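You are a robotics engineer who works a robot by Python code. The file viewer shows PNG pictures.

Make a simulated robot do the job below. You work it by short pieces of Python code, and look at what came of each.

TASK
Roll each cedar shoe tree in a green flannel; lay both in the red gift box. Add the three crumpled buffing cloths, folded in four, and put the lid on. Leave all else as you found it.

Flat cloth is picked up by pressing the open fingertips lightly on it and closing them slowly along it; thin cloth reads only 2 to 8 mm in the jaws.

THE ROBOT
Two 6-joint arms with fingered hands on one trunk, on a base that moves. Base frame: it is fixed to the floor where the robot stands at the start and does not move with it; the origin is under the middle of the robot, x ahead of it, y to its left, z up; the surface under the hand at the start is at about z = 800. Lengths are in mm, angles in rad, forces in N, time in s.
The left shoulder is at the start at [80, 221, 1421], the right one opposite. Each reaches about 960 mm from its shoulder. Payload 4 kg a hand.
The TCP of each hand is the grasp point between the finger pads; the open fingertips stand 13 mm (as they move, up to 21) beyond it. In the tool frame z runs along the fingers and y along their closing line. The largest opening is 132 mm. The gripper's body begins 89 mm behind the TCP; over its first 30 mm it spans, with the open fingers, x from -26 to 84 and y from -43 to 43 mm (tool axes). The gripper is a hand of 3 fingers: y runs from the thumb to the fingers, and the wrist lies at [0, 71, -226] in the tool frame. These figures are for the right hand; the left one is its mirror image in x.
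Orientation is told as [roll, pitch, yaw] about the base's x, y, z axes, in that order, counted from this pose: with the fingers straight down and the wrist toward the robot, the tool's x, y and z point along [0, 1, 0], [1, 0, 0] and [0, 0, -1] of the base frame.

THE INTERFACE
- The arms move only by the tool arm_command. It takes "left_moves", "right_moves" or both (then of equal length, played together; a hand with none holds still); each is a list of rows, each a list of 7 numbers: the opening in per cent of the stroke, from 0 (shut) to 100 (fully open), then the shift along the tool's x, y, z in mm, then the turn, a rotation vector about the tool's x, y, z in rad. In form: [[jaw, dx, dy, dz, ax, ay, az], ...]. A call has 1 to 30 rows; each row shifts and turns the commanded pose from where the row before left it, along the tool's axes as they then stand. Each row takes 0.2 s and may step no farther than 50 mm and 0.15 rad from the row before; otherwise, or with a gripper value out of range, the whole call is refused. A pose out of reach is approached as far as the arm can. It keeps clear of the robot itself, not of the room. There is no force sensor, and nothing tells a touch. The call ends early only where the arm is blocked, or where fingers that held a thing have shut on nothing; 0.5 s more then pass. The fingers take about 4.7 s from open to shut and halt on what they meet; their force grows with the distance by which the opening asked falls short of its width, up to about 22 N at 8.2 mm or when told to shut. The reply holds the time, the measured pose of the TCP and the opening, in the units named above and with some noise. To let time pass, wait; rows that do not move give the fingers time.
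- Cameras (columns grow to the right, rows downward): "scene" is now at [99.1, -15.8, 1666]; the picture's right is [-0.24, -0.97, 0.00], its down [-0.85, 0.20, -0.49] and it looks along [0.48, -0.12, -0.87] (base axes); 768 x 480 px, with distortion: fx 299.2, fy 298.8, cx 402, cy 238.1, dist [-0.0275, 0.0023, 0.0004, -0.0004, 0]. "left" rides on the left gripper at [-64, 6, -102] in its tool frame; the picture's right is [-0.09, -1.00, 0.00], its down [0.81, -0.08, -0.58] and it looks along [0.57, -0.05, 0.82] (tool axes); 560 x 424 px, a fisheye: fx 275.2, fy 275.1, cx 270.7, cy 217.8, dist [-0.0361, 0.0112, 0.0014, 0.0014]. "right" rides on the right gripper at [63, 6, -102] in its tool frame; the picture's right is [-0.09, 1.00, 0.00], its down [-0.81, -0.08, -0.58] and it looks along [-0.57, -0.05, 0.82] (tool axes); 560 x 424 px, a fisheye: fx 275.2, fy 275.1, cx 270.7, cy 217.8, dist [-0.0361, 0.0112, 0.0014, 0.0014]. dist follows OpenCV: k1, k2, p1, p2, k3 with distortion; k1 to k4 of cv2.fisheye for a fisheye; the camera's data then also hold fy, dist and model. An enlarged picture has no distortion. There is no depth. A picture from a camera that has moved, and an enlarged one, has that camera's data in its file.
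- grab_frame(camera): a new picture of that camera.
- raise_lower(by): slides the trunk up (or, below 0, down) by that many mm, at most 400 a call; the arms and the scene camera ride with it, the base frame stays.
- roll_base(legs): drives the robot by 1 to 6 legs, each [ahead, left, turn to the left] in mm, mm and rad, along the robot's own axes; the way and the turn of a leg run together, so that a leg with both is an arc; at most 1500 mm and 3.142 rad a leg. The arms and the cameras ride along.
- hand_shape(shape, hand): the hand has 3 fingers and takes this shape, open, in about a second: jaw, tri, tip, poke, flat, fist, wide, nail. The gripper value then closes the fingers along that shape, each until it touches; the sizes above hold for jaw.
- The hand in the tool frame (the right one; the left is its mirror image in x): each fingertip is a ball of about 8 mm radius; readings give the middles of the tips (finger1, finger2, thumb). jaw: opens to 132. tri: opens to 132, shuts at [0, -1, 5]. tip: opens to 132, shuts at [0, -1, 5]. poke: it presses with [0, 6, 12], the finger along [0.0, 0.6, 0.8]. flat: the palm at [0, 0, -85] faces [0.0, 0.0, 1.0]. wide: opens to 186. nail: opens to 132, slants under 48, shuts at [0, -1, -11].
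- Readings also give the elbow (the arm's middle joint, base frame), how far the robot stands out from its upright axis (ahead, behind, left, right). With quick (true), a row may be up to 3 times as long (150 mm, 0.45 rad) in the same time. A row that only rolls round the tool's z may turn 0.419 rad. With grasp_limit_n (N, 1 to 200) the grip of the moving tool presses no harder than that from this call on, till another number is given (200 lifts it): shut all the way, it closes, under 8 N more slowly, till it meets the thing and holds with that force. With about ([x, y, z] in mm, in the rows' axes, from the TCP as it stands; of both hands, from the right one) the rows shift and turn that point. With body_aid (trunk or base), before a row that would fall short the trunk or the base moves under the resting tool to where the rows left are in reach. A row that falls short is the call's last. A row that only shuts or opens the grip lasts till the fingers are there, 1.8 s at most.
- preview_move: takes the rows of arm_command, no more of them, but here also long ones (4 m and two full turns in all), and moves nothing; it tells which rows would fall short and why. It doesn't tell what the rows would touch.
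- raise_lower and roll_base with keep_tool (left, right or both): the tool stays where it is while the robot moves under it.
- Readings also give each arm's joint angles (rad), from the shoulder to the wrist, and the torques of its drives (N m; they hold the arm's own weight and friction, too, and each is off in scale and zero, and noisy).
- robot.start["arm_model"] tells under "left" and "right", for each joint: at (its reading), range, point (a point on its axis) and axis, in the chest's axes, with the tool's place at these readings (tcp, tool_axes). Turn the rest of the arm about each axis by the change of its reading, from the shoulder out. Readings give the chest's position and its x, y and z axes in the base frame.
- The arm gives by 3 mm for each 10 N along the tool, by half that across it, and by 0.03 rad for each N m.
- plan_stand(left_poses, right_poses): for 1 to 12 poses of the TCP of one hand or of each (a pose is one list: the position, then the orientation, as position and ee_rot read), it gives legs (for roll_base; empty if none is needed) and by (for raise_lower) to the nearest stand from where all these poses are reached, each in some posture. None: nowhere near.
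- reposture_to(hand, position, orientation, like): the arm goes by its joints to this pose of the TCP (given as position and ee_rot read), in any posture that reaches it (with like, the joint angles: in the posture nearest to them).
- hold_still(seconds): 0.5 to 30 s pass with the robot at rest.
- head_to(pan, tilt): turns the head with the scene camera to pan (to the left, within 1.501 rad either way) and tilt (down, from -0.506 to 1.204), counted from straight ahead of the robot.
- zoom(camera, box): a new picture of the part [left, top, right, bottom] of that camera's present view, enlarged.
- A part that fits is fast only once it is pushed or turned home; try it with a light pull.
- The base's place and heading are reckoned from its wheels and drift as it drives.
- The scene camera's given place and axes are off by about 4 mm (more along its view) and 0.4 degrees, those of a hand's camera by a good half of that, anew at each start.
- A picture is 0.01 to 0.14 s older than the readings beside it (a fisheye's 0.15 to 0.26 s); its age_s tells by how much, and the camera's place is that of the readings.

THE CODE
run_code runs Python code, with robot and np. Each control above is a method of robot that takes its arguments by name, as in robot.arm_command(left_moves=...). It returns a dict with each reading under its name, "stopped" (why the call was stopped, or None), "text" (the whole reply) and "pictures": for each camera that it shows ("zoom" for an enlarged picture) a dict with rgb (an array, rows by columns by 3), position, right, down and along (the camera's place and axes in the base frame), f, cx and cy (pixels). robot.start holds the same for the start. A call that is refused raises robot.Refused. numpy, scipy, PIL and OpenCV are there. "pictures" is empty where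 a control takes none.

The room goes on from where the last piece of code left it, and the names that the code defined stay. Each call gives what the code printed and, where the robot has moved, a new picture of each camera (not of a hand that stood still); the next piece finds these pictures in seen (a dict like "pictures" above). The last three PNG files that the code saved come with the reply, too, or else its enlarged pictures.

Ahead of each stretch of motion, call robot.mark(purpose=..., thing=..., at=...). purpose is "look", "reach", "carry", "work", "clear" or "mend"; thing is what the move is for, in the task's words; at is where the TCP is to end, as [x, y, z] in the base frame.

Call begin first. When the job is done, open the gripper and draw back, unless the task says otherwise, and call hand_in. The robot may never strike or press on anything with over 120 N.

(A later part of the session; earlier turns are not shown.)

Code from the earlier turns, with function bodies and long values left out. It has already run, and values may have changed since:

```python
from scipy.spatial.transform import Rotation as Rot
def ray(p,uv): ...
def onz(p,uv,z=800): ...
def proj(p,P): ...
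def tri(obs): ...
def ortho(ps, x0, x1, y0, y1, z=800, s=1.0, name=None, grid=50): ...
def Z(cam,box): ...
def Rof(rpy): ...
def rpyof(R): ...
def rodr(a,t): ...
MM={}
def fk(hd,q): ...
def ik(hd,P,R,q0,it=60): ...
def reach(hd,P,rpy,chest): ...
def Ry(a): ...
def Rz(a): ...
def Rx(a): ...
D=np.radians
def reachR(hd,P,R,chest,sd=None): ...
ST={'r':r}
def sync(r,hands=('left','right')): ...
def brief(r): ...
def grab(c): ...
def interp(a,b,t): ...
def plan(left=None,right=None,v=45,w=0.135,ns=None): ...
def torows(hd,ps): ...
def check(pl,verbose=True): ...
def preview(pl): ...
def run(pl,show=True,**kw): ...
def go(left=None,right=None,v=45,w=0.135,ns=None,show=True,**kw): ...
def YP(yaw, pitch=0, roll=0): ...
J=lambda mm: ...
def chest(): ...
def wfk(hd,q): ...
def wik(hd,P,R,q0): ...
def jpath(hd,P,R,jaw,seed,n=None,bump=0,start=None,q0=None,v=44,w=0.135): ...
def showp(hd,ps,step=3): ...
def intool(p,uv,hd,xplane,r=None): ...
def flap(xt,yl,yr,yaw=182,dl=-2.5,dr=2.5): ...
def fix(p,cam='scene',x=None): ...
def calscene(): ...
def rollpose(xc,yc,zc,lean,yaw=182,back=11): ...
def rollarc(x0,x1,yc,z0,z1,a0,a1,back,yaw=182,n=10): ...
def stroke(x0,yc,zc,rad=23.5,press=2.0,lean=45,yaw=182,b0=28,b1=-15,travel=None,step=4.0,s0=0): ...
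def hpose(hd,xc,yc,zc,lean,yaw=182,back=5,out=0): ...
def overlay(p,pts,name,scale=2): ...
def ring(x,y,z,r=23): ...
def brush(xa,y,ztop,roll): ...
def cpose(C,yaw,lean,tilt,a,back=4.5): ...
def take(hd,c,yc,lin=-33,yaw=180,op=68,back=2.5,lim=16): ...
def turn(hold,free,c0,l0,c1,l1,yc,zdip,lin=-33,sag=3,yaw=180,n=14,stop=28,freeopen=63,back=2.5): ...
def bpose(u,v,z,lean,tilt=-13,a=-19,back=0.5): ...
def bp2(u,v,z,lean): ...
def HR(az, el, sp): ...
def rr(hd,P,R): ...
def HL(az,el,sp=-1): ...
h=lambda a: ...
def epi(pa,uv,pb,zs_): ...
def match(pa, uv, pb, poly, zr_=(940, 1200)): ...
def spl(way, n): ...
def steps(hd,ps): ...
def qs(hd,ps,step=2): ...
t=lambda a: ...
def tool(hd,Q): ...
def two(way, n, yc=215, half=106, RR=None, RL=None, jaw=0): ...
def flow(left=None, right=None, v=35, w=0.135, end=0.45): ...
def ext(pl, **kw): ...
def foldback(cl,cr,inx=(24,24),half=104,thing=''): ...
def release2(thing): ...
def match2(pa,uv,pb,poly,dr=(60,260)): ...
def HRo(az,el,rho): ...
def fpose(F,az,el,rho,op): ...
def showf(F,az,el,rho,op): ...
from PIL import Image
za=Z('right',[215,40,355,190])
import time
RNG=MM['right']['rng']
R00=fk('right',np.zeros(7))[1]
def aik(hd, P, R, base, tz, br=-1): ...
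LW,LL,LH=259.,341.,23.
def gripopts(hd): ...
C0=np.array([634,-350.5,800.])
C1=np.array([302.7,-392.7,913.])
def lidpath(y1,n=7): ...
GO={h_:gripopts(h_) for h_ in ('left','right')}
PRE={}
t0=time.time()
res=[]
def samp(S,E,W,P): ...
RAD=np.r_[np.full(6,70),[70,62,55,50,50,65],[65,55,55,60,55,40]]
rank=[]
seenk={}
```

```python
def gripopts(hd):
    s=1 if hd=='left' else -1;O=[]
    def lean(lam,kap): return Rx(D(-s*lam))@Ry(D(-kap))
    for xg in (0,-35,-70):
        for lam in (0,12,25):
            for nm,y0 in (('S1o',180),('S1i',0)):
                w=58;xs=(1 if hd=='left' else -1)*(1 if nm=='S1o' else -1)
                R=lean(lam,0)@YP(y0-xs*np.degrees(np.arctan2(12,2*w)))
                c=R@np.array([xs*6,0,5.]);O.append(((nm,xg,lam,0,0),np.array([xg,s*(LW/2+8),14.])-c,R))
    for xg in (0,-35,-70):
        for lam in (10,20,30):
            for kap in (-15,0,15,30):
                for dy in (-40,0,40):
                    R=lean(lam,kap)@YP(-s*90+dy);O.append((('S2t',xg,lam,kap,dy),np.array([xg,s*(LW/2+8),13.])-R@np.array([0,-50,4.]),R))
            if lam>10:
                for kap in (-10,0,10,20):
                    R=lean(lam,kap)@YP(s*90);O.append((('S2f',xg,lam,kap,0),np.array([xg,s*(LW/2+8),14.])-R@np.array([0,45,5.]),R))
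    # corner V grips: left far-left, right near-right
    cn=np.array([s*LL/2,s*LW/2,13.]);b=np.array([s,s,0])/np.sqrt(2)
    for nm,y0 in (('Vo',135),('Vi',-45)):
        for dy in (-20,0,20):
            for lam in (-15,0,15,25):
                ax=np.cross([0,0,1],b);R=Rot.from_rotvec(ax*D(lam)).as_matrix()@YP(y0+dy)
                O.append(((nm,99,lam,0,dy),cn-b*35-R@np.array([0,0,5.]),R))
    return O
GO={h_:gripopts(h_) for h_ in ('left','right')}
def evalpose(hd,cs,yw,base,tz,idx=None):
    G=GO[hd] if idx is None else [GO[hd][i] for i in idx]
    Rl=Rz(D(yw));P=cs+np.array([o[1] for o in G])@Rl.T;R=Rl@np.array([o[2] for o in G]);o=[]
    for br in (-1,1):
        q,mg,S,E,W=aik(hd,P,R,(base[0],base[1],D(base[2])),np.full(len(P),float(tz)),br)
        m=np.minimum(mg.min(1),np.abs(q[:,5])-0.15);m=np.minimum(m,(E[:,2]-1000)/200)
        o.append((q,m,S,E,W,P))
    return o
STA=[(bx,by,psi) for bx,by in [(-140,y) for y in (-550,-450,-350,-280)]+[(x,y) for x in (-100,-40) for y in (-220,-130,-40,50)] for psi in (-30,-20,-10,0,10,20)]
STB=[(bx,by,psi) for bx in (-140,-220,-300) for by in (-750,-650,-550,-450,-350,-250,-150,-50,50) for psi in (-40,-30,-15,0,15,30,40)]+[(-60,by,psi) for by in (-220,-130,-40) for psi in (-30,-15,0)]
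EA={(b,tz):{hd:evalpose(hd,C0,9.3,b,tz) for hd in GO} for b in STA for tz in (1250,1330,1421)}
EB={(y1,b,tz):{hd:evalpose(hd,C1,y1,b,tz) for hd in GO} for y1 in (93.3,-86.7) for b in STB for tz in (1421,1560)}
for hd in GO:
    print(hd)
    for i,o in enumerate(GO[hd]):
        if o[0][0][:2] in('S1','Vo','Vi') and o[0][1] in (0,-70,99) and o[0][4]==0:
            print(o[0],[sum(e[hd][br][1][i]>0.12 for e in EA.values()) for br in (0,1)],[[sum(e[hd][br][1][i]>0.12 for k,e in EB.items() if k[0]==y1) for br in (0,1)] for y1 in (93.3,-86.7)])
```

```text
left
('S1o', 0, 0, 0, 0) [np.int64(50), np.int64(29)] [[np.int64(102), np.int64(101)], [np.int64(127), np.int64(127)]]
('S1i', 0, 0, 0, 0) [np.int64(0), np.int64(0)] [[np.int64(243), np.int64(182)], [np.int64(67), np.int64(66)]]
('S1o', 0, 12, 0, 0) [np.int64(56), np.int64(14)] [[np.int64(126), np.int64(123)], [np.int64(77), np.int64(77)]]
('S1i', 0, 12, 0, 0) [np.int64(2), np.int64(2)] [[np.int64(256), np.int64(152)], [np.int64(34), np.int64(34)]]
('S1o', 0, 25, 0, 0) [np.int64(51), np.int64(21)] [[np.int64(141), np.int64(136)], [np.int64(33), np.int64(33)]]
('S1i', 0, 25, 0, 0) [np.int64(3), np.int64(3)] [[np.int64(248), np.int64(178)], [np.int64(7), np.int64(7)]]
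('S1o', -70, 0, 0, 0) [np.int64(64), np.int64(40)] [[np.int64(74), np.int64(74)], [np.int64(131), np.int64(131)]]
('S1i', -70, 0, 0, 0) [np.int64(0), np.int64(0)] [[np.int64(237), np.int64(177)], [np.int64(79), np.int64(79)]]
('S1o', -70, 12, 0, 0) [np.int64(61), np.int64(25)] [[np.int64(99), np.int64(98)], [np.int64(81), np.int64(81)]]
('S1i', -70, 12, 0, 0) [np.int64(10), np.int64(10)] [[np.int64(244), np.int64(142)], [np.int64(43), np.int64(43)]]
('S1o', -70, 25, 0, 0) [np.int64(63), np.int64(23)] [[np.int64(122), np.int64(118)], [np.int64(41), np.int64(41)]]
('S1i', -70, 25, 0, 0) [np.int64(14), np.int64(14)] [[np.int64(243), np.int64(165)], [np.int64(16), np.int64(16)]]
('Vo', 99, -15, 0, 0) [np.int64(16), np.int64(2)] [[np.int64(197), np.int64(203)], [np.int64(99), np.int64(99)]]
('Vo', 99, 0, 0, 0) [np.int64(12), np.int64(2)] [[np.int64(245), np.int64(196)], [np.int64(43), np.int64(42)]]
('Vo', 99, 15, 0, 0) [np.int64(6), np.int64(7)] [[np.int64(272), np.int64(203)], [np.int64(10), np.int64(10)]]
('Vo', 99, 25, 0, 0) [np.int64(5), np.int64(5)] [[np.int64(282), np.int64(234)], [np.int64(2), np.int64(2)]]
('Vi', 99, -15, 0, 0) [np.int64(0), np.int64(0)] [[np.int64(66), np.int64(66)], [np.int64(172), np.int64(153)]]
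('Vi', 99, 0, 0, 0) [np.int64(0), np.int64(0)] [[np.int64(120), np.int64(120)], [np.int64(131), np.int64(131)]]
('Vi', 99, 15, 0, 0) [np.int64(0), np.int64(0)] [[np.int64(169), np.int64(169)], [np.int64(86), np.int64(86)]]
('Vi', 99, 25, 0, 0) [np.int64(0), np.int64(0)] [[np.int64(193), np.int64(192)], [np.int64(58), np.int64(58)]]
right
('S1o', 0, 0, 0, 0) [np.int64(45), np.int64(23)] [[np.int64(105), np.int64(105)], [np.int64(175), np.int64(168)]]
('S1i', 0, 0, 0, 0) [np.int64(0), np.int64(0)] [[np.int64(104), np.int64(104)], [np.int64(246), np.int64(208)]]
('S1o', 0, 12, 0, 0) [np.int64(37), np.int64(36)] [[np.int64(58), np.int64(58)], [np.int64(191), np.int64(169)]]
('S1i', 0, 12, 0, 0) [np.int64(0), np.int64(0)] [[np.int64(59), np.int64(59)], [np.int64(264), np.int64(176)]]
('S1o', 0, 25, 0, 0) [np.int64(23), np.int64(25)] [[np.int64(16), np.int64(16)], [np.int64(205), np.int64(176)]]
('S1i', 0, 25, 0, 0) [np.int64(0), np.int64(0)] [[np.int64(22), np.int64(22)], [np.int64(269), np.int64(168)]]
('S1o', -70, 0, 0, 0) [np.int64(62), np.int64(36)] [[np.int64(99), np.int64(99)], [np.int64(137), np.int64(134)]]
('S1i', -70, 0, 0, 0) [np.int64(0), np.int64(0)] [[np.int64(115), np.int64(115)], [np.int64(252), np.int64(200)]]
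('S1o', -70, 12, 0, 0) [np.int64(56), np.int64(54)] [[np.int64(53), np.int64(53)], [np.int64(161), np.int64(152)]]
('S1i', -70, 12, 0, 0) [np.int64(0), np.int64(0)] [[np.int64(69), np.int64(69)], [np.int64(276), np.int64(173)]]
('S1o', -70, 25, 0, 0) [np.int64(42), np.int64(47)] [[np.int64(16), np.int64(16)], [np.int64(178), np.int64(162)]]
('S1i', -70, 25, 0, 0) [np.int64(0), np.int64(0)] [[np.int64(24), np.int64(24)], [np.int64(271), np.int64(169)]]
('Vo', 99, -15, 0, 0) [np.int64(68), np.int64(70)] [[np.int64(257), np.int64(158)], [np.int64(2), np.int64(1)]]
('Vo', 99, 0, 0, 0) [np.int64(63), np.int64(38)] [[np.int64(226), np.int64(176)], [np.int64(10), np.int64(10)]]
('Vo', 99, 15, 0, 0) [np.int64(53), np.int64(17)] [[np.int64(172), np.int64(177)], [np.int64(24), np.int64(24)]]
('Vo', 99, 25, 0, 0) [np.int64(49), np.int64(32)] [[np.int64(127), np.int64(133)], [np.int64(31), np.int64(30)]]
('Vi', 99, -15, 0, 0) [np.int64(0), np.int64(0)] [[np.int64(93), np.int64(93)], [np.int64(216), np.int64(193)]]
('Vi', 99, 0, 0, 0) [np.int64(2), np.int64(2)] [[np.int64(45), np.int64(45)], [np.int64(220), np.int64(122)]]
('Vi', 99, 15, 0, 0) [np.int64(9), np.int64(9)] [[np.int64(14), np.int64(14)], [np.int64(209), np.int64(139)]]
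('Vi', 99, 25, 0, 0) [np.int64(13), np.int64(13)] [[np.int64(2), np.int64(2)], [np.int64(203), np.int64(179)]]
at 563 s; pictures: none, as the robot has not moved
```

```python
def bodyframe(c,yw,b,tz):
    return Rz(D(-b[2]))@(c-np.array([b[0],b[1],tz])),yw-b[2]
def pathscore(hd,idx,br,A,B,y1,n=7):
    a,ya=bodyframe(C0+[0,0,0],9.3,*A);b,yb=bodyframe(C1,y1,*B)
    f=np.linspace(0,1,n);cs=a+(b-a)*f[:,None];Rl=Rot.from_rotvec(np.outer(D(ya+(yb-ya)*f),[0,0,1])).as_matrix()
    P=np.concatenate([cs+Rl@GO[hd][i][1] for i in idx]);R=np.concatenate([Rl@GO[hd][i][2] for i in idx])
    q,mg,S,E,W=aik(hd,P,R,(0,0,0),np.zeros(len(P)),br)
    q=q.reshape(-1,n,7);m=mg.reshape(-1,n*7).min(1);m=np.minimum(m,np.abs(q[:,:,5]).min(1)-0.15)
    m=np.where(np.abs(np.diff(q,axis=1)).max((1,2))>1.3,-1,m)
    return m,[x.reshape(-1,n,3) for x in (S,E,W,P)]
t0=time.time();rank=[];TH=0.1
okA={k:{hd:[e[hd][br][1]>TH for br in (0,1)] for hd in GO} for k,e in EA.items()}
okB={k:{hd:[e[hd][br][1]>TH for br in (0,1)] for hd in GO} for k,e in EB.items()}
okA={k:v for k,v in okA.items() if all((v[hd][0]|v[hd][1]).any() for hd in GO)}
print(len(okA))
good={hd:np.array([o[0][0]!='S2t' for o in GO[hd]]) for hd in GO}
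cnt=0
for A,va in okA.items():
    for kb,vb in okB.items():
        y1=kb[0];B=kb[1:]
        mv=np.hypot(A[0][0]-B[0][0],A[0][1]-B[0][1])+4*abs(A[0][2]-B[0][2])
        if mv>420: continue
        I={hd:[np.where(va[hd][br]&vb[hd][br])[0] for br in (0,1)] for hd in GO}
        if not all(len(I[hd][0])+len(I[hd][1]) for hd in GO): continue
        if not any(good[hd][np.r_[I[hd][0],I[hd][1]]].any() for hd in GO): continue
        cand={}
        for hd in GO:
            c=[]
            for br in (0,1):
                if len(I[hd][br])==0: continue
                m,X=pathscore(hd,I[hd][br],(-1,1)[br],A,B,y1)
                for j in np.where(m>TH)[0]: c.append((m[j],I[hd][br][j],br,[x[j] for x in X]))
            c.sort(key=lambda a:-a[0]);keep=[];sk={}
            for a in c:
                k=GO[hd][a[1]][0][:2];sk[k]=sk.get(k,0)+1
                if sk[k]<=1: keep.append(a)
            cand[hd]=keep
            if not keep: break
        else:
            for a in cand['left']:
                oa=GO['left'][a[1]][0];pa=samp(*a[3])
                for b in cand['right']:
                    ob=GO['right'][b[1]][0]
                    if oa[1]!=ob[1] or (oa[0]=='S2t' and ob[0]=='S2t'): continue
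                    pb=samp(*b[3]);cl=(np.linalg.norm(pa[:,:,None]-pb[:,None],axis=3)-RAD[:,None]-RAD[None]).min()
                    if cl>15: rank.append((min(a[0],b[0],cl/200),mv,y1,A,B,oa,a[2],round(float(a[0]),2),ob,b[2],round(float(b[0]),2),round(cl)))
        cnt+=1
    if time.time()-t0>100: print('timeout');break
print(cnt,len(rank),time.time()-t0)
rank.sort(key=lambda a:-(min(a[0],0.25)-a[1]/3000));seenk={}
for r_ in rank:
    k=(r_[2],r_[5][0],r_[8][0],r_[5][1]);seenk[k]=seenk.get(k,0)+1
    if seenk[k]<=2: print(round(r_[0],2),round(r_[1]),r_[2:])
```

```text
192
37755 2336 48.27365446090698
0.26 181 (-86.7, ((-40, -220, 0), 1421), ((-60, -40, 0), 1560), ('S2t', -70, 20, 30, 0), 0, 0.43, ('S2f', -70, 20, 10, 0), 0, 0.26, 99)
0.25 221 (-86.7, ((-40, -220, 10), 1421), ((-60, -40, 0), 1560), ('S2t', -35, 20, 30, 0), 0, 0.31, ('S2f', -35, 30, 20, 0), 0, 0.25, 78)
0.26 241 (-86.7, ((-40, -220, 0), 1330), ((-60, -40, -15), 1560), ('S2t', 0, 10, 0, -40), 0, 0.29, ('S2f', 0, 30, 20, 0), 0, 0.26, 110)
0.21 120 (93.3, ((-140, -550, 10), 1330), ((-140, -550, 40), 1560), ('S2t', -35, 30, 30, 40), 0, 0.22, ('S1o', -35, 25, 0, 0), 1, 0.21, 42)
0.2 120 (93.3, ((-140, -550, 0), 1330), ((-140, -550, 30), 1560), ('S2t', -70, 30, -15, -40), 0, 0.22, ('S1o', -70, 25, 0, 0), 1, 0.2, 71)
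0.19 92 (-86.7, ((-40, -130, 0), 1330), ((-60, -40, 0), 1560), ('S2t', 0, 10, 30, 0), 0, 0.19, ('S2f', 0, 20, 20, 0), 0, 0.22, 88)
0.21 181 (-86.7, ((-40, -220, 0), 1421), ((-60, -40, 0), 1560), ('S2t', -35, 10, 30, 0), 0, 0.43, ('S2f', -35, 20, 20, 0), 0, 0.21, 88)
0.24 260 (93.3, ((-140, -550, 0), 1250), ((-140, -750, 15), 1560), ('S2f', -35, 20, 0, 0), 0, 0.24, ('S2t', -35, 10, 30, 0), 0, 0.3, 88)
0.26 293 (-86.7, ((-140, -280, 10), 1330), ((-60, -40, 0), 1560), ('S2t', -70, 20, 30, 0), 0, 0.47, ('S2f', -70, 20, 10, 0), 0, 0.26, 99)
0.2 160 (93.3, ((-140, -550, 0), 1330), ((-140, -550, 40), 1560), ('S2t', -70, 30, -15, -40), 0, 0.24, ('S1o', -70, 25, 0, 0), 1, 0.2, 43)
0.23 260 (93.3, ((-140, -550, 0), 1250), ((-140, -750, 15), 1421), ('S2f', 0, 20, 10, 0), 0, 0.23, ('S2t', 0, 30, 30, 0), 0, 0.27, 112)
0.23 260 (93.3, ((-140, -550, 0), 1330), ((-140, -750, 15), 1560), ('S2f', -70, 20, 0, 0), 0, 0.23, ('S2t', -70, 20, 30, 0), 0, 0.32, 100)
0.22 260 (93.3, ((-140, -550, 0), 1250), ((-140, -750, 15), 1421), ('S2f', -35, 20, 0, 0), 0, 0.22, ('S2t', -35, 10, 30, 0), 0, 0.3, 88)
0.26 344 (-86.7, ((-140, -450, 10), 1421), ((-60, -220, -15), 1560), ('S1o', -70, 25, 0, 0), 1, 0.26, ('S2t', -70, 30, 30, -40), 0, 0.33, 91)
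0.25 339 (93.3, ((-100, -220, 10), 1330), ((-220, -450, 30), 1560), ('S1o', -35, 25, 0, 0), 0, 0.27, ('S1o', -35, 12, 0, 0), 0, 0.25, 59)
0.21 220 (93.3, ((-140, -450, 10), 1330), ((-140, -550, 40), 1560), ('S2t', -35, 30, 30, 40), 0, 0.22, ('S1o', -35, 25, 0, 0), 1, 0.3, 42)
0.28 365 (93.3, ((-40, -220, 10), 1421), ((-140, -550, 15), 1560), ('S2t', 0, 30, 30, 40), 0, 0.28, ('S1o', 0, 0, 0, 0), 0, 0.4, 58)
0.24 332 (93.3, ((-100, -220, 0), 1330), ((-140, -550, 0), 1560), ('S1o', 0, 25, 0, 0), 0, 0.24, ('S2t', 0, 10, 15, 0), 0, 0.52, 59)
0.24 365 (93.3, ((-40, -220, 20), 1330), ((-140, -550, 15), 1560), ('S1o', 0, 25, 0, 0), 0, 0.25, ('S2t', 0, 30, 0, 0), 0, 0.24, 88)
0.23 313 (93.3, ((-100, -220, 20), 1330), ((-140, -450, 40), 1560), ('S1o', -35, 25, 0, 0), 0, 0.23, ('S1o', -35, 25, 0, 0), 0, 0.24, 59)
0.23 320 (93.3, ((-140, -550, 0), 1250), ((-140, -750, 30), 1560), ('S2f', 0, 20, 10, 0), 0, 0.23, ('S2t', 0, 30, 30, 0), 0, 0.23, 112)
0.15 100 (-86.7, ((-140, -350, 10), 1421), ((-140, -350, -15), 1560), ('S1o', -70, 25, 0, 0), 1, 0.15, ('S2t', -70, 30, 30, -40), 0, 0.32, 37)
0.24 352 (93.3, ((-100, -220, 10), 1330), ((-140, -550, 15), 1560), ('S1o', -35, 25, 0, 0), 0, 0.24, ('S2t', -35, 30, 15, 0), 0, 0.45, 62)
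0.25 392 (93.3, ((-100, -220, 0), 1330), ((-140, -550, 15), 1560), ('S2t', 0, 30, -15, -40), 0, 0.25, ('S1o', 0, 0, 0, 0), 0, 0.33, 85)
0.24 376 (93.3, ((-40, -220, 0), 1421), ((-220, -550, 0), 1560), ('S1o', -35, 25, 0, 0), 0, 0.29, ('S2t', -35, 10, 30, 0), 0, 0.24, 61)
0.27 400 (93.3, ((-140, -450, -10), 1330), ((-140, -750, 15), 1560), ('S2f', -70, 20, -10, 0), 0, 0.27, ('S2t', -70, 10, 30, 0), 0, 0.36, 88)
0.24 370 (93.3, ((-140, -280, 0), 1421), ((-140, -650, 0), 1560), ('S1o', -70, 12, 0, 0), 0, 0.24, ('S2t', -70, 10, 30, 0), 0, 0.53, 56)
0.24 390 (93.3, ((-140, -280, 10), 1421), ((-140, -650, 15), 1560), ('S1o', -70, 12, 0, 0), 0, 0.24, ('S1o', -70, 0, 0, 0), 0, 0.24, 82)
0.13 60 (-86.7, ((-40, -40, -20), 1421), ((-60, -40, -30), 1560), ('S2f', -70, 20, 20, 0), 0, 0.13, ('S2t', -70, 20, 0, 40), 0, 0.18, 118)
0.29 412 (93.3, ((-100, -220, 10), 1330), ((-140, -550, 30), 1560), ('S1o', 0, 12, 0, 0), 0, 0.29, ('S1o', 0, 12, 0, 0), 0, 0.39, 58)
0.26 412 (93.3, ((-100, -220, 10), 1421), ((-140, -550, 30), 1560), ('S1o', -70, 25, 0, 0), 0, 0.26, ('S1o', -70, 12, 0, 0), 0, 0.5, 52)
0.3 415 (93.3, ((-40, -130, 20), 1330), ((-140, -450, 40), 1560), ('S1o', 0, 25, 0, 0), 0, 0.3, ('S1o', 0, 25, 0, 0), 0, 0.3, 70)
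0.24 410 (93.3, ((-140, -280, 10), 1421), ((-140, -650, 0), 1560), ('S1o', -70, 12, 0, 0), 0, 0.24, ('S2t', -70, 10, 30, 0), 0, 0.53, 56)
0.13 92 (-86.7, ((-40, -130, -30), 1421), ((-60, -40, -30), 1560), ('S2f', -70, 20, 20, 0), 0, 0.13, ('S2t', -70, 30, 15, 40), 0, 0.21, 117)
0.13 100 (-86.7, ((-140, -450, 10), 1330), ((-140, -450, -15), 1560), ('S1o', -35, 25, 0, 0), 1, 0.16, ('S2t', -35, 30, -15, 40), 0, 0.19, 27)
0.15 160 (-86.7, ((-140, -350, 10), 1330), ((-140, -350, -30), 1560), ('S1o', 0, 25, 0, 0), 1, 0.16, ('S2t', 0, 30, 30, -40), 0, 0.2, 31)
0.23 406 (93.3, ((-40, -40, -20), 1421), ((-140, -350, 0), 1560), ('S1i', -70, 12, 0, 0), 0, 0.23, ('S2t', -70, 30, 30, 40), 1, 0.26, 82)
0.19 293 (93.3, ((-40, -40, 0), 1330), ((-140, -250, 15), 1560), ('S1i', -70, 25, 0, 0), 0, 0.19, ('S1o', -70, 12, 0, 0), 0, 0.19, 39)
0.21 346 (93.3, ((-40, -40, -20), 1421), ((-140, -350, -15), 1421), ('S1i', -70, 12, 0, 0), 0, 0.21, ('S2t', -70, 30, 30, 40), 1, 0.26, 61)
0.2 344 (-86.7, ((-140, -450, 10), 1330), ((-60, -220, -15), 1560), ('S1o', -35, 25, 0, 0), 1, 0.24, ('S2t', -35, 30, -15, 40), 0, 0.2, 138)
0.16 253 (-86.7, ((-140, -350, 10), 1330), ((-60, -220, -15), 1560), ('S1o', 0, 25, 0, 0), 1, 0.16, ('S2t', 0, 30, 30, -40), 0, 0.19, 136)
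0.13 164 (93.3, ((-40, -220, 0), 1421), ((-140, -350, 0), 1560), ('S1i', -70, 25, 0, 0), 0, 0.13, ('S1o', -70, 0, 0, 0), 0, 0.39, 59)
0.11 132 (-86.7, ((-40, -220, -20), 1421), ((-60, -130, -30), 1560), ('Vo', 99, -15, 0, 0), 0, 0.14, ('Vi', 99, 25, 0, 0), 0, 0.11, 88)
0.14 221 (-86.7, ((-40, -220, -20), 1421), ((-60, -40, -30), 1421), ('Vo', 99, -15, 0, 0), 0, 0.14, ('Vi', 99, 25, 0, -20), 0, 0.18, 86)
0.19 390 (93.3, ((-40, 50, -10), 1250), ((-220, -250, 0), 1560), ('S1i', -35, 25, 0, 0), 0, 0.19, ('S2t', -35, 20, 30, -40), 0, 0.26, 53)
0.19 373 (93.3, ((-40, -40, -20), 1421), ((-140, -250, 15), 1560), ('S1i', -35, 25, 0, 0), 0, 0.19, ('S2t', -35, 30, 30, 40), 1, 0.27, 42)
0.15 262 (93.3, ((-40, -130, -20), 1421), ((-140, -350, -15), 1421), ('S1i', 0, 25, 0, 0), 0, 0.15, ('S2t', 0, 20, 30, 0), 0, 0.22, 73)
0.18 369 (93.3, ((-40, 50, -10), 1250), ((-220, -150, 15), 1560), ('S1i', -35, 25, 0, 0), 0, 0.19, ('S1o', -35, 0, 0, 0), 0, 0.25, 36)
0.16 311 (93.3, ((-40, -40, -10), 1330), ((-220, -150, 15), 1560), ('S1i', -35, 25, 0, 0), 0, 0.16, ('S1o', -35, 0, 0, 0), 0, 0.25, 36)
0.15 304 (93.3, ((-40, -130, -20), 1421), ((-220, -350, -15), 1421), ('S1i', 0, 25, 0, 0), 0, 0.15, ('S2t', 0, 20, 30, 0), 0, 0.17, 77)
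0.11 212 (-86.7, ((-40, -130, 0), 1421), ((-60, -40, -30), 1560), ('S2f', -70, 20, 20, 0), 0, 0.13, ('S2f', -70, 20, 10, 0), 0, 0.11, 114)
0.13 301 (-86.7, ((-40, -220, 0), 1421), ((-60, -40, -30), 1560), ('S2f', -70, 20, 20, 0), 0, 0.13, ('S2f', -70, 20, 10, 0), 0, 0.2, 114)
0.15 360 (93.3, ((-140, -550, 0), 1250), ((-140, -750, 40), 1421), ('S2f', -35, 20, 0, 0), 0, 0.15, ('S1o', -35, 25, 0, 0), 1, 0.16, 163)
0.11 396 (93.3, ((-40, -130, -30), 1421), ((-140, -250, 30), 1560), ('Vo', 99, -15, 0, 20), 0, 0.13, ('Vo', 99, 25, 0, 20), 1, 0.14, 21)
0.11 420 (93.3, ((-140, -450, -30), 1250), ((-140, -750, 0), 1421), ('Vo', 99, -15, 0, -20), 0, 0.17, ('Vo', 99, 15, 0, -20), 0, 0.11, 93)
0.1 420 (93.3, ((-140, -450, 0), 1330), ((-140, -750, 30), 1421), ('S2f', -70, 20, -10, 0), 0, 0.1, ('S1o', -70, 25, 0, 0), 1, 0.11, 163)
at 563 s; pictures: none, as the robot has not moved
```

```python
def along(hd,P,R,b0,b1,tz=1421,n=6):
    o=[]
    for f in np.linspace(0,1,n):
        b=np.array(b0)+(np.array(b1)-np.array(b0))*f
        q,mg,S,E,W=aik(hd,np.array([P],float),R[None],(b[0],b[1],D(b[2])),np.array([float(tz)]))
        o.append((round(float(mg.min()),2),int(mg[0].argmin())))
    return o,q[0].round(2),E[0].round(),W[0].round()
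for P,R in [([344,-384,1063],YP(104,-8,0)),([344,-440,1020],YP(110,0,-10)),([344,-460,1020],YP(110,0,-20)),([344,-460,1010],YP(100,-10,-20)),([360,-460,1010],YP(105,0,-30))]:
    print(P,along('right',P,R,(-148,210,-0.8),(-100,-220,10)))
# refine the pick and place stands for the S1o grip
def s1o(hd,lam,w=58,xg=0,zc=14.):
    s=1 if hd=='left' else -1
    R=Rx(D(-s*lam))@YP(180-s*np.degrees(np.arctan2(12,2*w)))
    return np.array([xg,s*(LW/2+8),zc])-R@np.array([s*6,0,5.]),R
def lideval(c,yw,b,tz,lam=(12,12),xg=0):
    o={};pts=[]
    for hd,l in zip(('left','right'),lam):
        p,R=s1o(hd,l,xg=xg);Rl=Rz(D(yw));P=(c+Rl@p)[None]
        q,mg,S,E,W=aik(hd,P,(Rl@R)[None],(b[0],b[1],D(b[2])),np.array([float(tz)]));o[hd]=(q[0],mg[0].min(),E[0],W[0]);pts.append(samp(S,E,W,P))
    cl=(np.linalg.norm(pts[0][:,:,None]-pts[1][:,None],axis=3)-RAD[:,None]-RAD[None]).min()
    return min(o['left'][1],o['right'][1]),cl,o
for b in [(-100,-220,10),(-100,-180,10),(-100,-220,0),(-70,-180,10),(-70,-180,0),(-70,-180,20),(-60,-150,15)]:
    print(b,[(tz,round(float(lideval(C0,9.3,b,tz)[0]),2)) for tz in (1280,1330,1380,1421)],lideval(C0,9.3,b,1330)[2]['left'][0].round(2),lideval(C0,9.3,b,1330)[2]['right'][0].round(2))
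for b in [(-200,-450,30),(-200,-550,30),(-200,-650,30),(-200,-550,20),(-200,-650,20),(-200,-550,40),(-250,-550,30),(-170,-600,25),(-170,-650,15)]:
    print(b,[(tz,round(float(lideval(C1,93.3,b,tz)[0]),2),round(lideval(C1,93.3,b,tz)[1])) for tz in (1421,1480,1560)])
```

```text
[344, -384, 1063] ([(0.28, 5), (0.15, 5), (0.04, 5), (-0.06, 5), (-0.17, 5), (-0.28, 5)], array([-0.06,  0.13,  0.  ,  2.33, -0.78, -2.29, -2.15]), array([  97., -404., 1054.]), array([ 335., -346., 1297.]))
[344, -440, 1020] ([(0.31, 6), (0.38, 6), (0.43, 5), (0.3, 3), (0.19, 3), (0.13, 5)], array([ 0.04, -0.13, -0.  ,  2.42, -0.68, -1.87, -2.07]), array([   4., -426., 1045.]), array([ 283., -387., 1243.]))
[344, -460, 1020] ([(0.31, 6), (0.39, 6), (0.45, 3), (0.27, 3), (0.14, 3), (0.07, 3)], array([ 0.16, -0.26, -0.  ,  2.5 , -0.56, -1.66, -1.99]), array([ -44., -425., 1049.]), array([ 247., -420., 1232.]))
[344, -460, 1010] ([(0.5, 6), (0.48, 5), (0.4, 5), (0.34, 3), (0.19, 3), (0.11, 3)], array([ 0.24, -0.21, -0.  ,  2.46, -0.46, -1.79, -1.86]), array([ -27., -422., 1047.]), array([ 262., -441., 1231.]))
[360, -460, 1010] ([(0.44, 6), (0.53, 6), (0.46, 3), (0.29, 3), (0.16, 3), (0.09, 3)], array([ 0.16, -0.35, -0.  ,  2.48, -0.56, -1.48, -1.76]), array([ -77., -426., 1055.]), array([ 232., -421., 1206.]))
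(-100, -220, 10) [(1280, 0.31), (1330, 0.33), (1380, 0.11), (1421, -0.1)] [-0.46  0.73 -0.    0.83 -0.11 -0.82 -2.67] [ 0.4   0.64 -0.    1.    0.53 -1.09  2.61]
(-100, -180, 10) [(1280, 0.39), (1330, 0.22), (1380, 0.0), (1421, -0.2)] [-0.52  0.8  -0.    0.71 -0.17 -0.78 -2.58] [ 0.46  0.68 -0.    0.93  0.57 -1.1   2.53]
(-100, -220, 0) [(1280, 0.3), (1330, 0.25), (1380, 0.02), (1421, -0.18)] [-0.29  0.58 -0.    1.1  -0.1  -0.94 -2.69] [ 0.19  0.78 -0.    0.74  0.55 -0.97  2.58]
(-70, -180, 10) [(1280, 0.36), (1330, 0.42), (1380, 0.25), (1421, 0.04)] [-0.54  0.67 -0.    0.94 -0.17 -0.88 -2.58] [ 0.48  0.57 -0.    1.11  0.56 -1.17  2.56]
(-70, -180, 0) [(1280, 0.36), (1330, 0.41), (1380, 0.2), (1421, -0.01)] [-0.37  0.53 -0.    1.19 -0.16 -0.98 -2.59] [ 0.26  0.69 -0.    0.91  0.56 -1.08  2.56]
(-70, -180, 20) [(1280, 0.32), (1330, 0.12), (1380, -0.1), (1421, -0.3)] [-0.7   0.86 -0.    0.58 -0.18 -0.72 -2.57] [ 0.71  0.49 -0.    1.24  0.57 -1.25  2.54]
(-60, -150, 15) [(1280, 0.42), (1330, 0.28), (1380, 0.06), (1421, -0.15)] [-0.67  0.76 -0.    0.77 -0.22 -0.82 -2.51] [ 0.65  0.53 -0.    1.18  0.59 -1.24  2.51]
(-200, -450, 30) [(1421, -0.07, -45), (1480, 0.05, -36), (1560, 0.22, 15)]
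(-200, -550, 30) [(1421, 0.05, 18), (1480, 0.17, 23), (1560, 0.06, 90)]
(-200, -650, 30) [(1421, 0.22, 68), (1480, 0.06, 98), (1560, -0.35, 147)]
(-200, -550, 20) [(1421, 0.01, 25), (1480, 0.13, 51), (1560, -0.26, 128)]
(-200, -650, 20) [(1421, -0.06, 108), (1480, -0.3, 126), (1560, -0.69, 146)]
(-200, -550, 40) [(1421, 0.11, 4), (1480, 0.23, 6), (1560, 0.35, 44)]
(-250, -550, 30) [(1421, 0.1, 8), (1480, 0.09, 45), (1560, -0.31, 118)]
(-170, -600, 25) [(1421, 0.09, 54), (1480, 0.22, 64), (1560, -0.08, 145)]
(-170, -650, 15) [(1421, -0.02, 115), (1480, -0.26, 133), (1560, -0.65, 152)]
at 563 s; pictures: none, as the robot has not moved
```

```python
zA=za
sync(ST['r'],['right'])
print(along('right',[350,-468,1000],YP(106,-8,-14),(-148,210,-0.8),(-90,-200,8)))
pl=flow(right=[([350,-468,1000],YP(106,-8,-14),J(60))],v=30)
assert check(pl)
robot.mark(purpose='reach',thing='white buffing cloth (smooth its ridge)',at=[350,-468,1000])
r=run(pl)
pr=grab('right');u=proj(pr,np.array([[335,-370,885.]]))[0];print(u)
zB=Z('right',[int(u[0]-90),int(u[1]-95),int(u[0]+90),int(u[1]+85)])
Image.fromarray(zB['rgb']).resize((1000,1000),Image.LANCZOS).save('b.png')
```

```text
([(0.38, 6), (0.43, 6), (0.42, 5), (0.36, 5), (0.27, 3), (0.17, 3)], array([ 0.27, -0.16, -0.  ,  2.39, -0.44, -1.78, -2.07]), array([  -3., -405., 1045.]), array([ 286., -445., 1227.]))
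right 5 rows; least margin 0.32 (0, 5) max dq 0.09 end q [ 0.87  0.58  0.    1.4  -0.05 -1.38 -2.63] highest joint near shelf 0
t=564.3 stopped=None base=[-148.1, 210.1, -0.013] chest=[-150.2, 210.0, 1420.9]
 left: p=[324.3, 398.6, 965.8] rot=[0.103, 0.49, -2.857] w=29.6 q=[-0.237, -0.38, 0.0, 2.274, -0.578, -0.824, -2.45]
    err=[-0.7 -1.4  0.8] tips=[[-11.4, 22.8, 5.0], [11.1, 23.5, 5.5], [0.0, -24.3, 3.9]] tq=[0.29, 2.18, 1.02, 9.32, -0.49, 1.02, 0.01]
 right: p=[350.1, -468.4, 999.1] rot=[-0.248, -0.143, 1.852] w=59.3 q=[0.871, 0.572, 0.0, 1.407, -0.04, -1.381, -2.632]
    err=[ 0.1 -0.4 -0.9] tips=[[12.2, 38.5, 5.5], [-12.0, 38.0, 6.5], [0.0, -39.2, 4.0]] tq=[0.31, 21.48, -2.15, 6.96, -0.04, 0.42, -0.09]
[363.52 101.11]
at 564 s; pictures: scene, right, b.png
```

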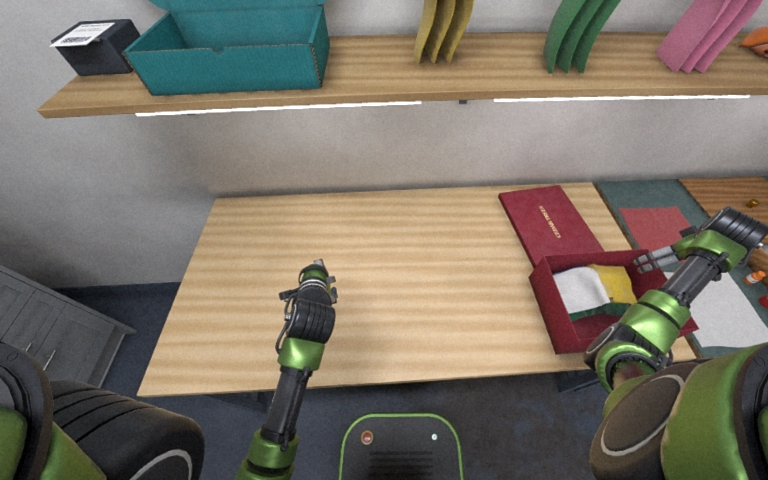

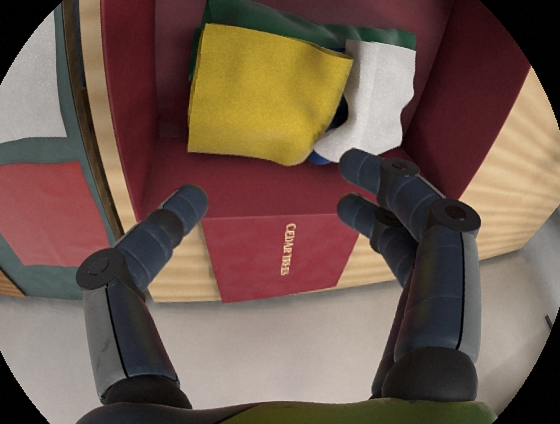

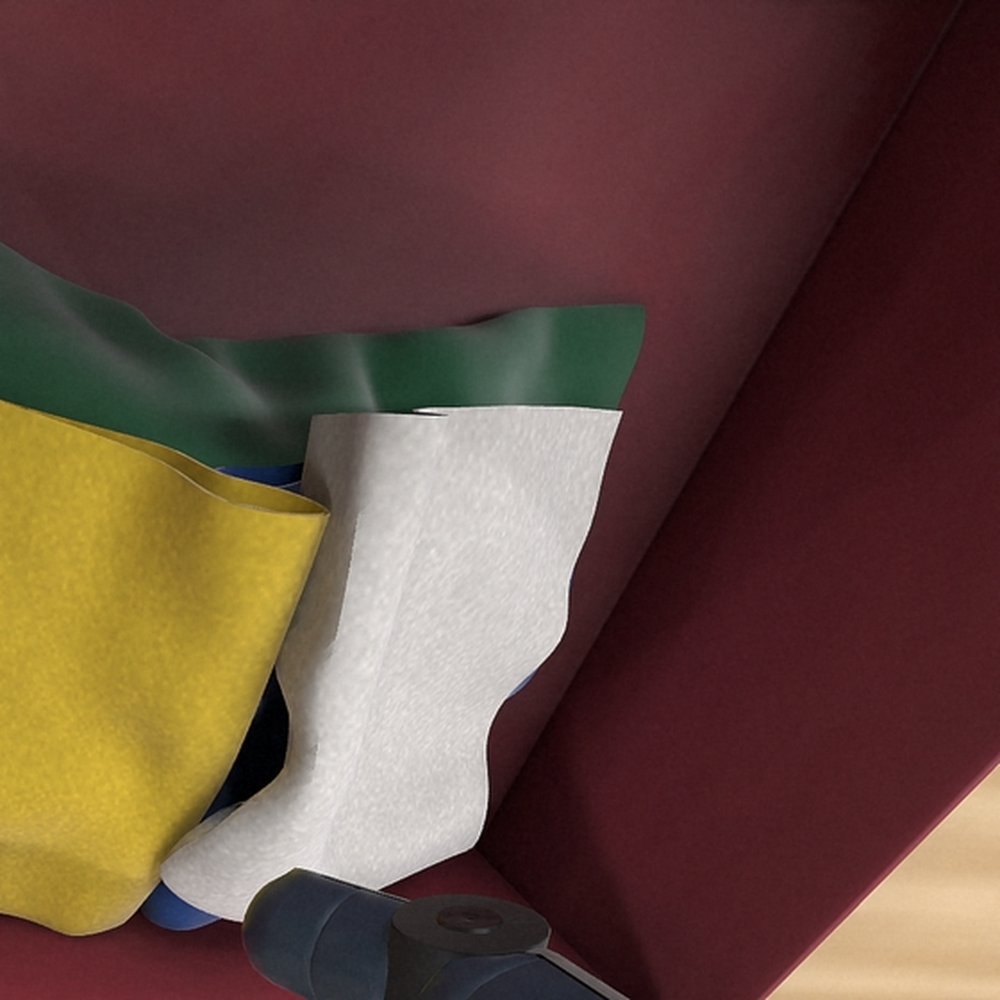

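```python
zs=Z('scene',[552,258,622,318]); zs2=Z('scene',[585,285,625,315])
```

```text
at 564 s; pictures: 712_zoom.png, 713_zoom.png
```

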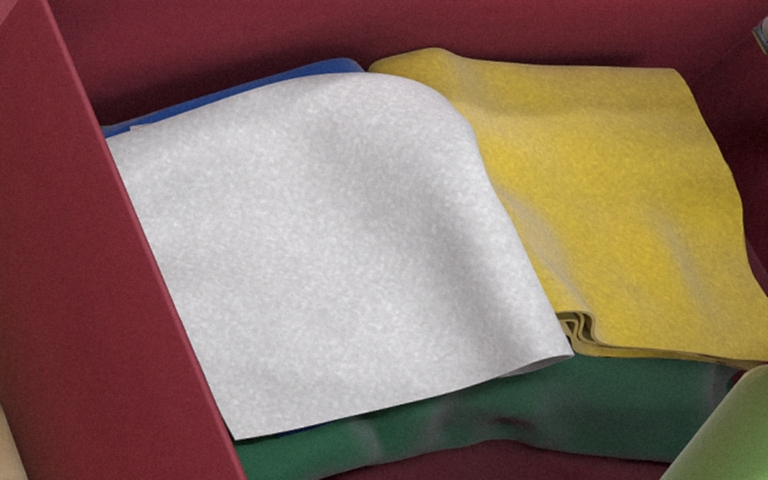

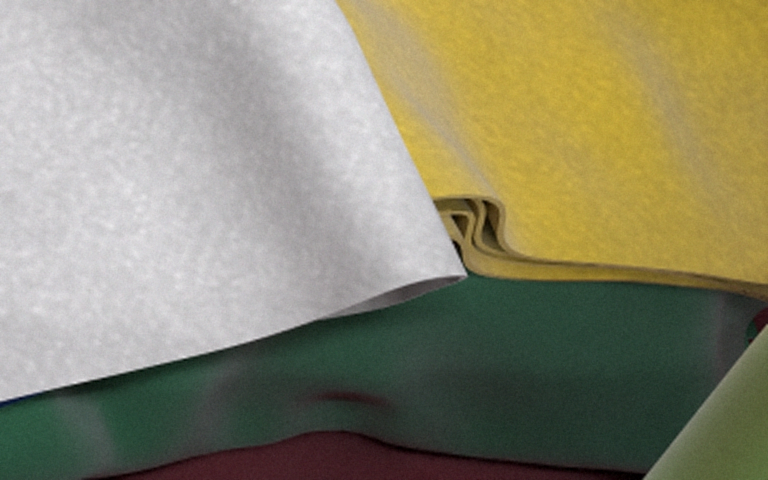

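```python
from scipy import ndimage as ndi
def sweep(pics,x0,x1,y0,y1,zs_,s=2.0,win=9):
    best=None;sc=[]
    for z in zs_:
        G=[]
        for p in pics:
            g=ortho([p],x0,x1,y0,y1,z=z,s=s,grid=0).astype(float).mean(2)
            g=ndi.gaussian_filter(g,1.0)-ndi.gaussian_filter(g,4);G.append(g)
        t_=0
        for i in range(len(G)):
            for j in range(i):
                t_=t_+ndi.gaussian_filter(G[i]*G[j],win)/np.sqrt(ndi.gaussian_filter(G[i]**2,win)*ndi.gaussian_filter(G[j]**2,win)+1e-6)
        sc.append(t_)
    sc=np.array(sc);return np.array(zs_)[sc.argmax(0)],sc.max(0)
H,Q=sweep([zA,zB],260,430,-420,-270,np.arange(845,925,1.0),win=7)
np.set_printoptions(linewidth=220)
print('y:',list(range(-290,-411,-8)))
for x in range(400,270,-12):
    i=int((430-x)*2);print(x,[int(H[i,int((-270-y)*2)]) if Q[i,int((-270-y)*2)]>0.45 else 0 for y in range(-290,-411,-8)])
k=0.56;s=fix(zs)
print('free near corner',tri([(zA,(742*k,220*k)),(zB,(622*k,411*k))]))
print('wall bottom',[onz(zB,(311*k,416*k),z).round() for z in (850,860,870,880)])
print('ridge top',tri([(zA,(262*k,186*k)),(s,(573,355))]))
print('far tip',tri([(zA,(188*k,815*k)),(zB,(161*k,870*k))]))
```

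```text
y: [-290, -298, -306, -314, -322, -330, -338, -346, -354, -362, -370, -378, -386, -394, -402, -410]
400 [853, 856, 860, 862, 0, 0, 0, 0, 0, 0, 0, 886, 870, 873, 872, 867]
388 [852, 0, 0, 0, 0, 0, 0, 0, 0, 0, 0, 0, 890, 876, 875, 869]
376 [0, 0, 0, 0, 0, 0, 0, 0, 0, 0, 0, 0, 0, 879, 878, 867]
364 [0, 0, 0, 0, 0, 0, 0, 0, 0, 0, 0, 889, 889, 0, 873, 864]
352 [0, 891, 0, 0, 0, 0, 0, 0, 0, 0, 0, 906, 890, 874, 875, 0]
340 [867, 867, 0, 0, 0, 0, 0, 0, 0, 0, 0, 903, 876, 876, 876, 0]
328 [862, 0, 0, 0, 0, 0, 0, 0, 0, 855, 0, 897, 878, 878, 0, 0]
316 [0, 0, 0, 0, 0, 0, 0, 0, 0, 850, 892, 894, 895, 879, 0, 0]
304 [870, 870, 0, 0, 0, 0, 0, 0, 0, 0, 889, 892, 892, 0, 890, 893]
292 [0, 873, 874, 0, 0, 0, 0, 0, 0, 868, 0, 0, 892, 891, 0, 886]
280 [0, 878, 879, 0, 858, 862, 864, 864, 866, 869, 874, 892, 896, 897, 0, 0]
free near corner (array([ 275.18, -292.12,  829.78]), [1.6, 1.6])
wall bottom [array([ 290., -387.,  850.]), array([ 289., -391.,  860.]), array([ 288., -396.,  870.]), array([ 287., -401.,  880.])]
ridge top (array([ 283.2 , -392.18,  890.68]), [0.9, 0.9])
far tip (array([ 393.7 , -397.23,  875.56]), [0.1, 0.1])
at 564 s; pictures: none, as the robot has not moved
```

```python
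RS=YP(93,3,0)
def fp(F,R=RS,op=60): return (np.array(F,float)-R@np.array([0,(op+17)/2,5]),R,J(op))
pl=flow(right=[fp([332,-372,962],YP(98,0,-5)),fp([324,-343,915]),fp([322,-352,895])],v=30)
pl['right']+= [list(fp([322,-352-8*i,894 if i<4 else 893])) for i in range(1,8)]
assert check(pl)
robot.mark(purpose='work',thing='white buffing cloth (smooth its fold)',at=pl['right'][-1][0].round().tolist())
r=run(pl)
zs=Z('scene',[552,258,622,318]);zr_=Z('right',[200,10,500,310])
```

```text
right 13 rows; least margin 0.42 (0, 6) max dq 0.14 end q [ 0.72  0.42  0.    1.35 -0.54 -1.23 -2.31] highest joint near shelf 0
t=567.4 stopped=None base=[-148.1, 210.1, -0.013] chest=[-150.1, 210.3, 1420.9]
 left: p=[324.4, 398.5, 965.8] rot=[0.103, 0.49, -2.857] w=29.6 q=[-0.239, -0.38, 0.0, 2.274, -0.579, -0.826, -2.449]
    err=[-0.6 -1.5  0.8] tips=[[-11.4, 22.8, 5.0], [11.1, 23.5, 5.5], [0.0, -24.3, 3.9]] tq=[0.0, 1.86, 0.96, 9.57, -0.53, 0.96, 0.04]
 right: p=[324.0, -445.9, 899.4] rot=[0.002, 0.049, 1.627] w=59.7 q=[0.723, 0.414, 0.0, 1.354, -0.534, -1.236, -2.32]
    err=[ 0.    0.23 -0.61] tips=[[12.2, 38.5, 5.5], [-12.0, 38.0, 6.5], [0.0, -39.2, 4.0]] tq=[0.12, 19.15, -2.09, 7.62, -0.48, 0.54, -0.13]
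at 567 s; pictures: scene, right, 715_zoom.png, 716_zoom.png
```

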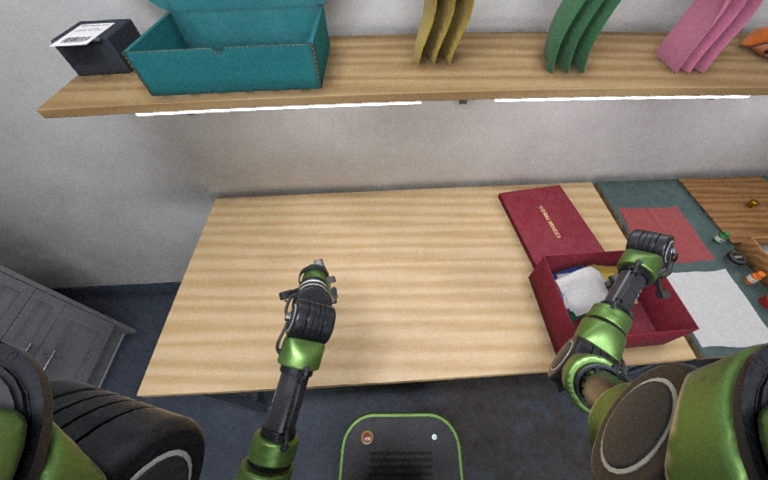

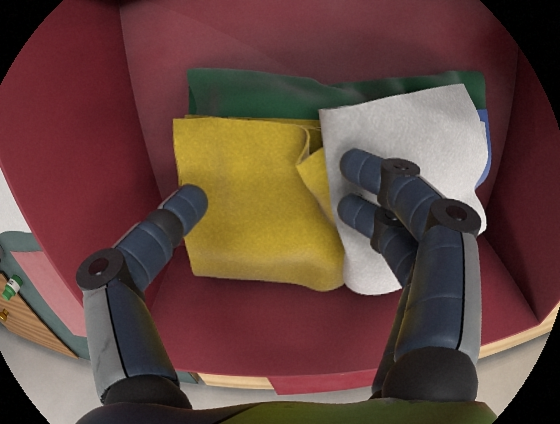

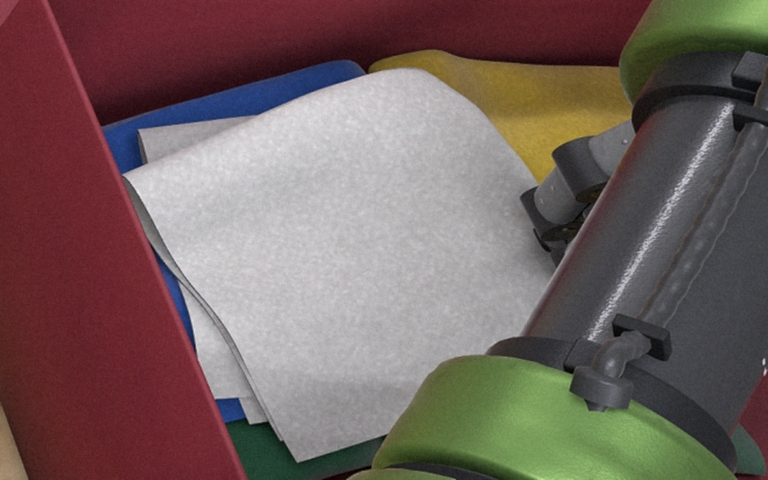

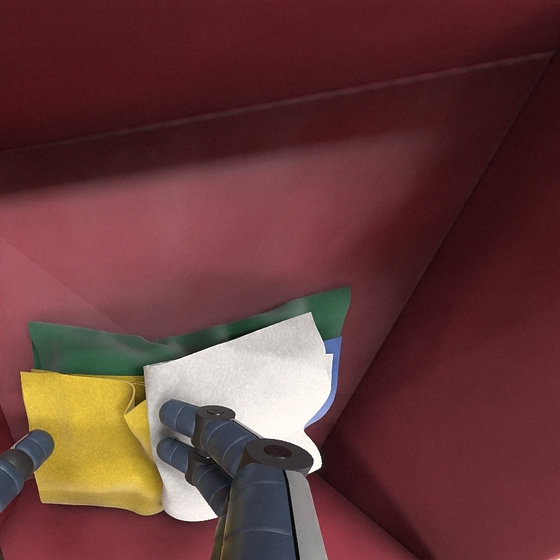

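```python
a=Z('right',[260,85,380,205]);b=Z('right',[400,65,520,245])
Image.fromarray(np.hstack([a['rgb'],b['rgb']])).save('a.png')
pr=grab('right');ortho([pr],230,440,-540,-250,z=875,s=3,name='b.png')
print('yellow ear',onz(pr,(298,165),880).round(),onz(pr,(322,147),885).round(),onz(pr,(308,127),875).round())
print('white near right',onz(pr,(319,110),880).round(),'near left',[onz(pr,(463,84),z).round() for z in (830,840,850)])
s=fix(zs);print(tri([(s,(298,462)),(pr,(463,84))]))
```

```text
yellow ear [ 314. -433.  880.] [ 302. -423.  885.] [ 296. -428.  875.]
white near right [ 286. -424.  880.] near left [array([ 267., -315.,  830.]), array([ 267., -322.,  840.]), array([ 267., -329.,  850.])]
(array([ 267.93, -315.62,  831.49]), [0.6, 0.6])
at 567 s; pictures: a.png, b.png
```

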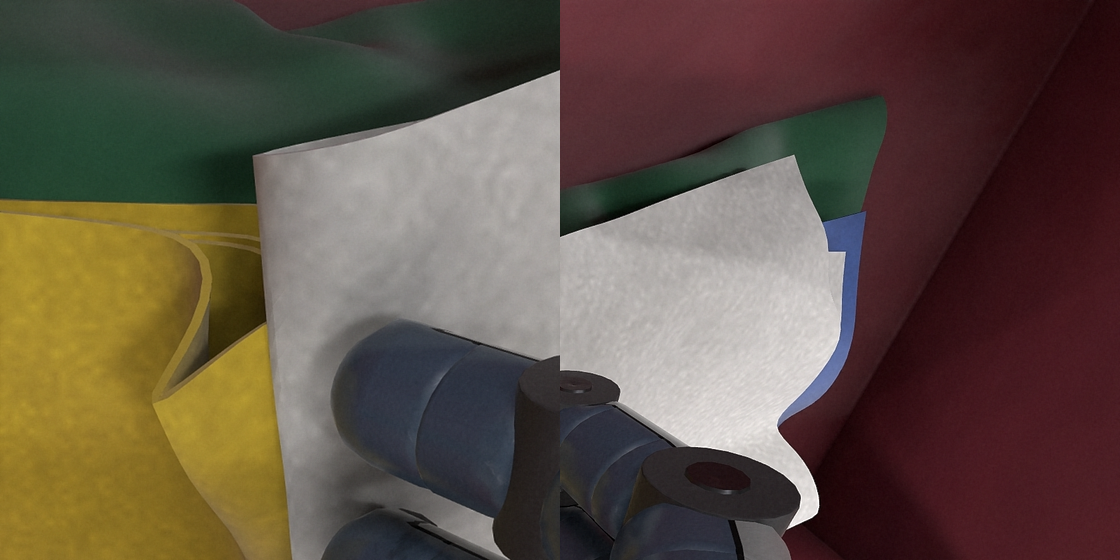

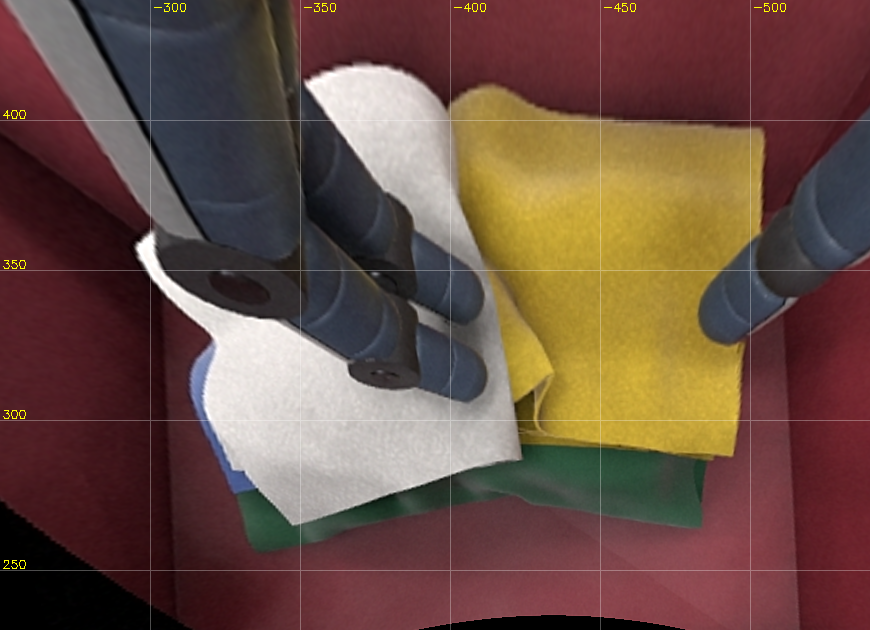

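```python
pl={'right':[list(fp([323,-407,891]))]+[list(fp([323+0.5*i,-407+6*i,891])) for i in range(1,5)]}
assert check(pl,verbose=False)
robot.mark(purpose='mend',thing='white buffing cloth (square its layers)',at=pl['right'][-1][0].round().tolist())
r=run(pl)
zs=Z('scene',[552,258,622,318]);a=Z('right',[230,75,370,215]);b=Z('right',[380,55,510,245])
Image.fromarray(np.hstack([a['rgb'],b['rgb']])).save('a.png');Image.fromarray(zs['rgb']).save('b.png')
```

```text
t=568.9 stopped=None base=[-148.1, 210.1, -0.013] chest=[-150.2, 210.6, 1420.9]
 left: p=[324.4, 398.7, 965.8] rot=[0.103, 0.49, -2.857] w=29.6 q=[-0.239, -0.38, 0.0, 2.274, -0.579, -0.826, -2.449]
    err=[-0.6 -1.3  0.8] tips=[[-11.4, 22.8, 5.0], [11.1, 23.5, 5.5], [0.0, -24.3, 3.9]] tq=[0.12, 1.7, 0.94, 9.63, -0.47, 1.01, 0.01]
 right: p=[327.4, -421.1, 897.4] rot=[0.002, 0.051, 1.627] w=59.7 q=[0.682, 0.374, 0.0, 1.41, -0.552, -1.267, -2.292]
    err=[ 0.4   0.03 -0.61] tips=[[12.2, 38.5, 5.5], [-12.0, 38.0, 6.5], [0.0, -39.2, 4.0]] tq=[-0.4, 18.5, -2.41, 7.1, -0.49, 0.25, -0.19]
at 569 s; pictures: scene, right, a.png, b.png
```

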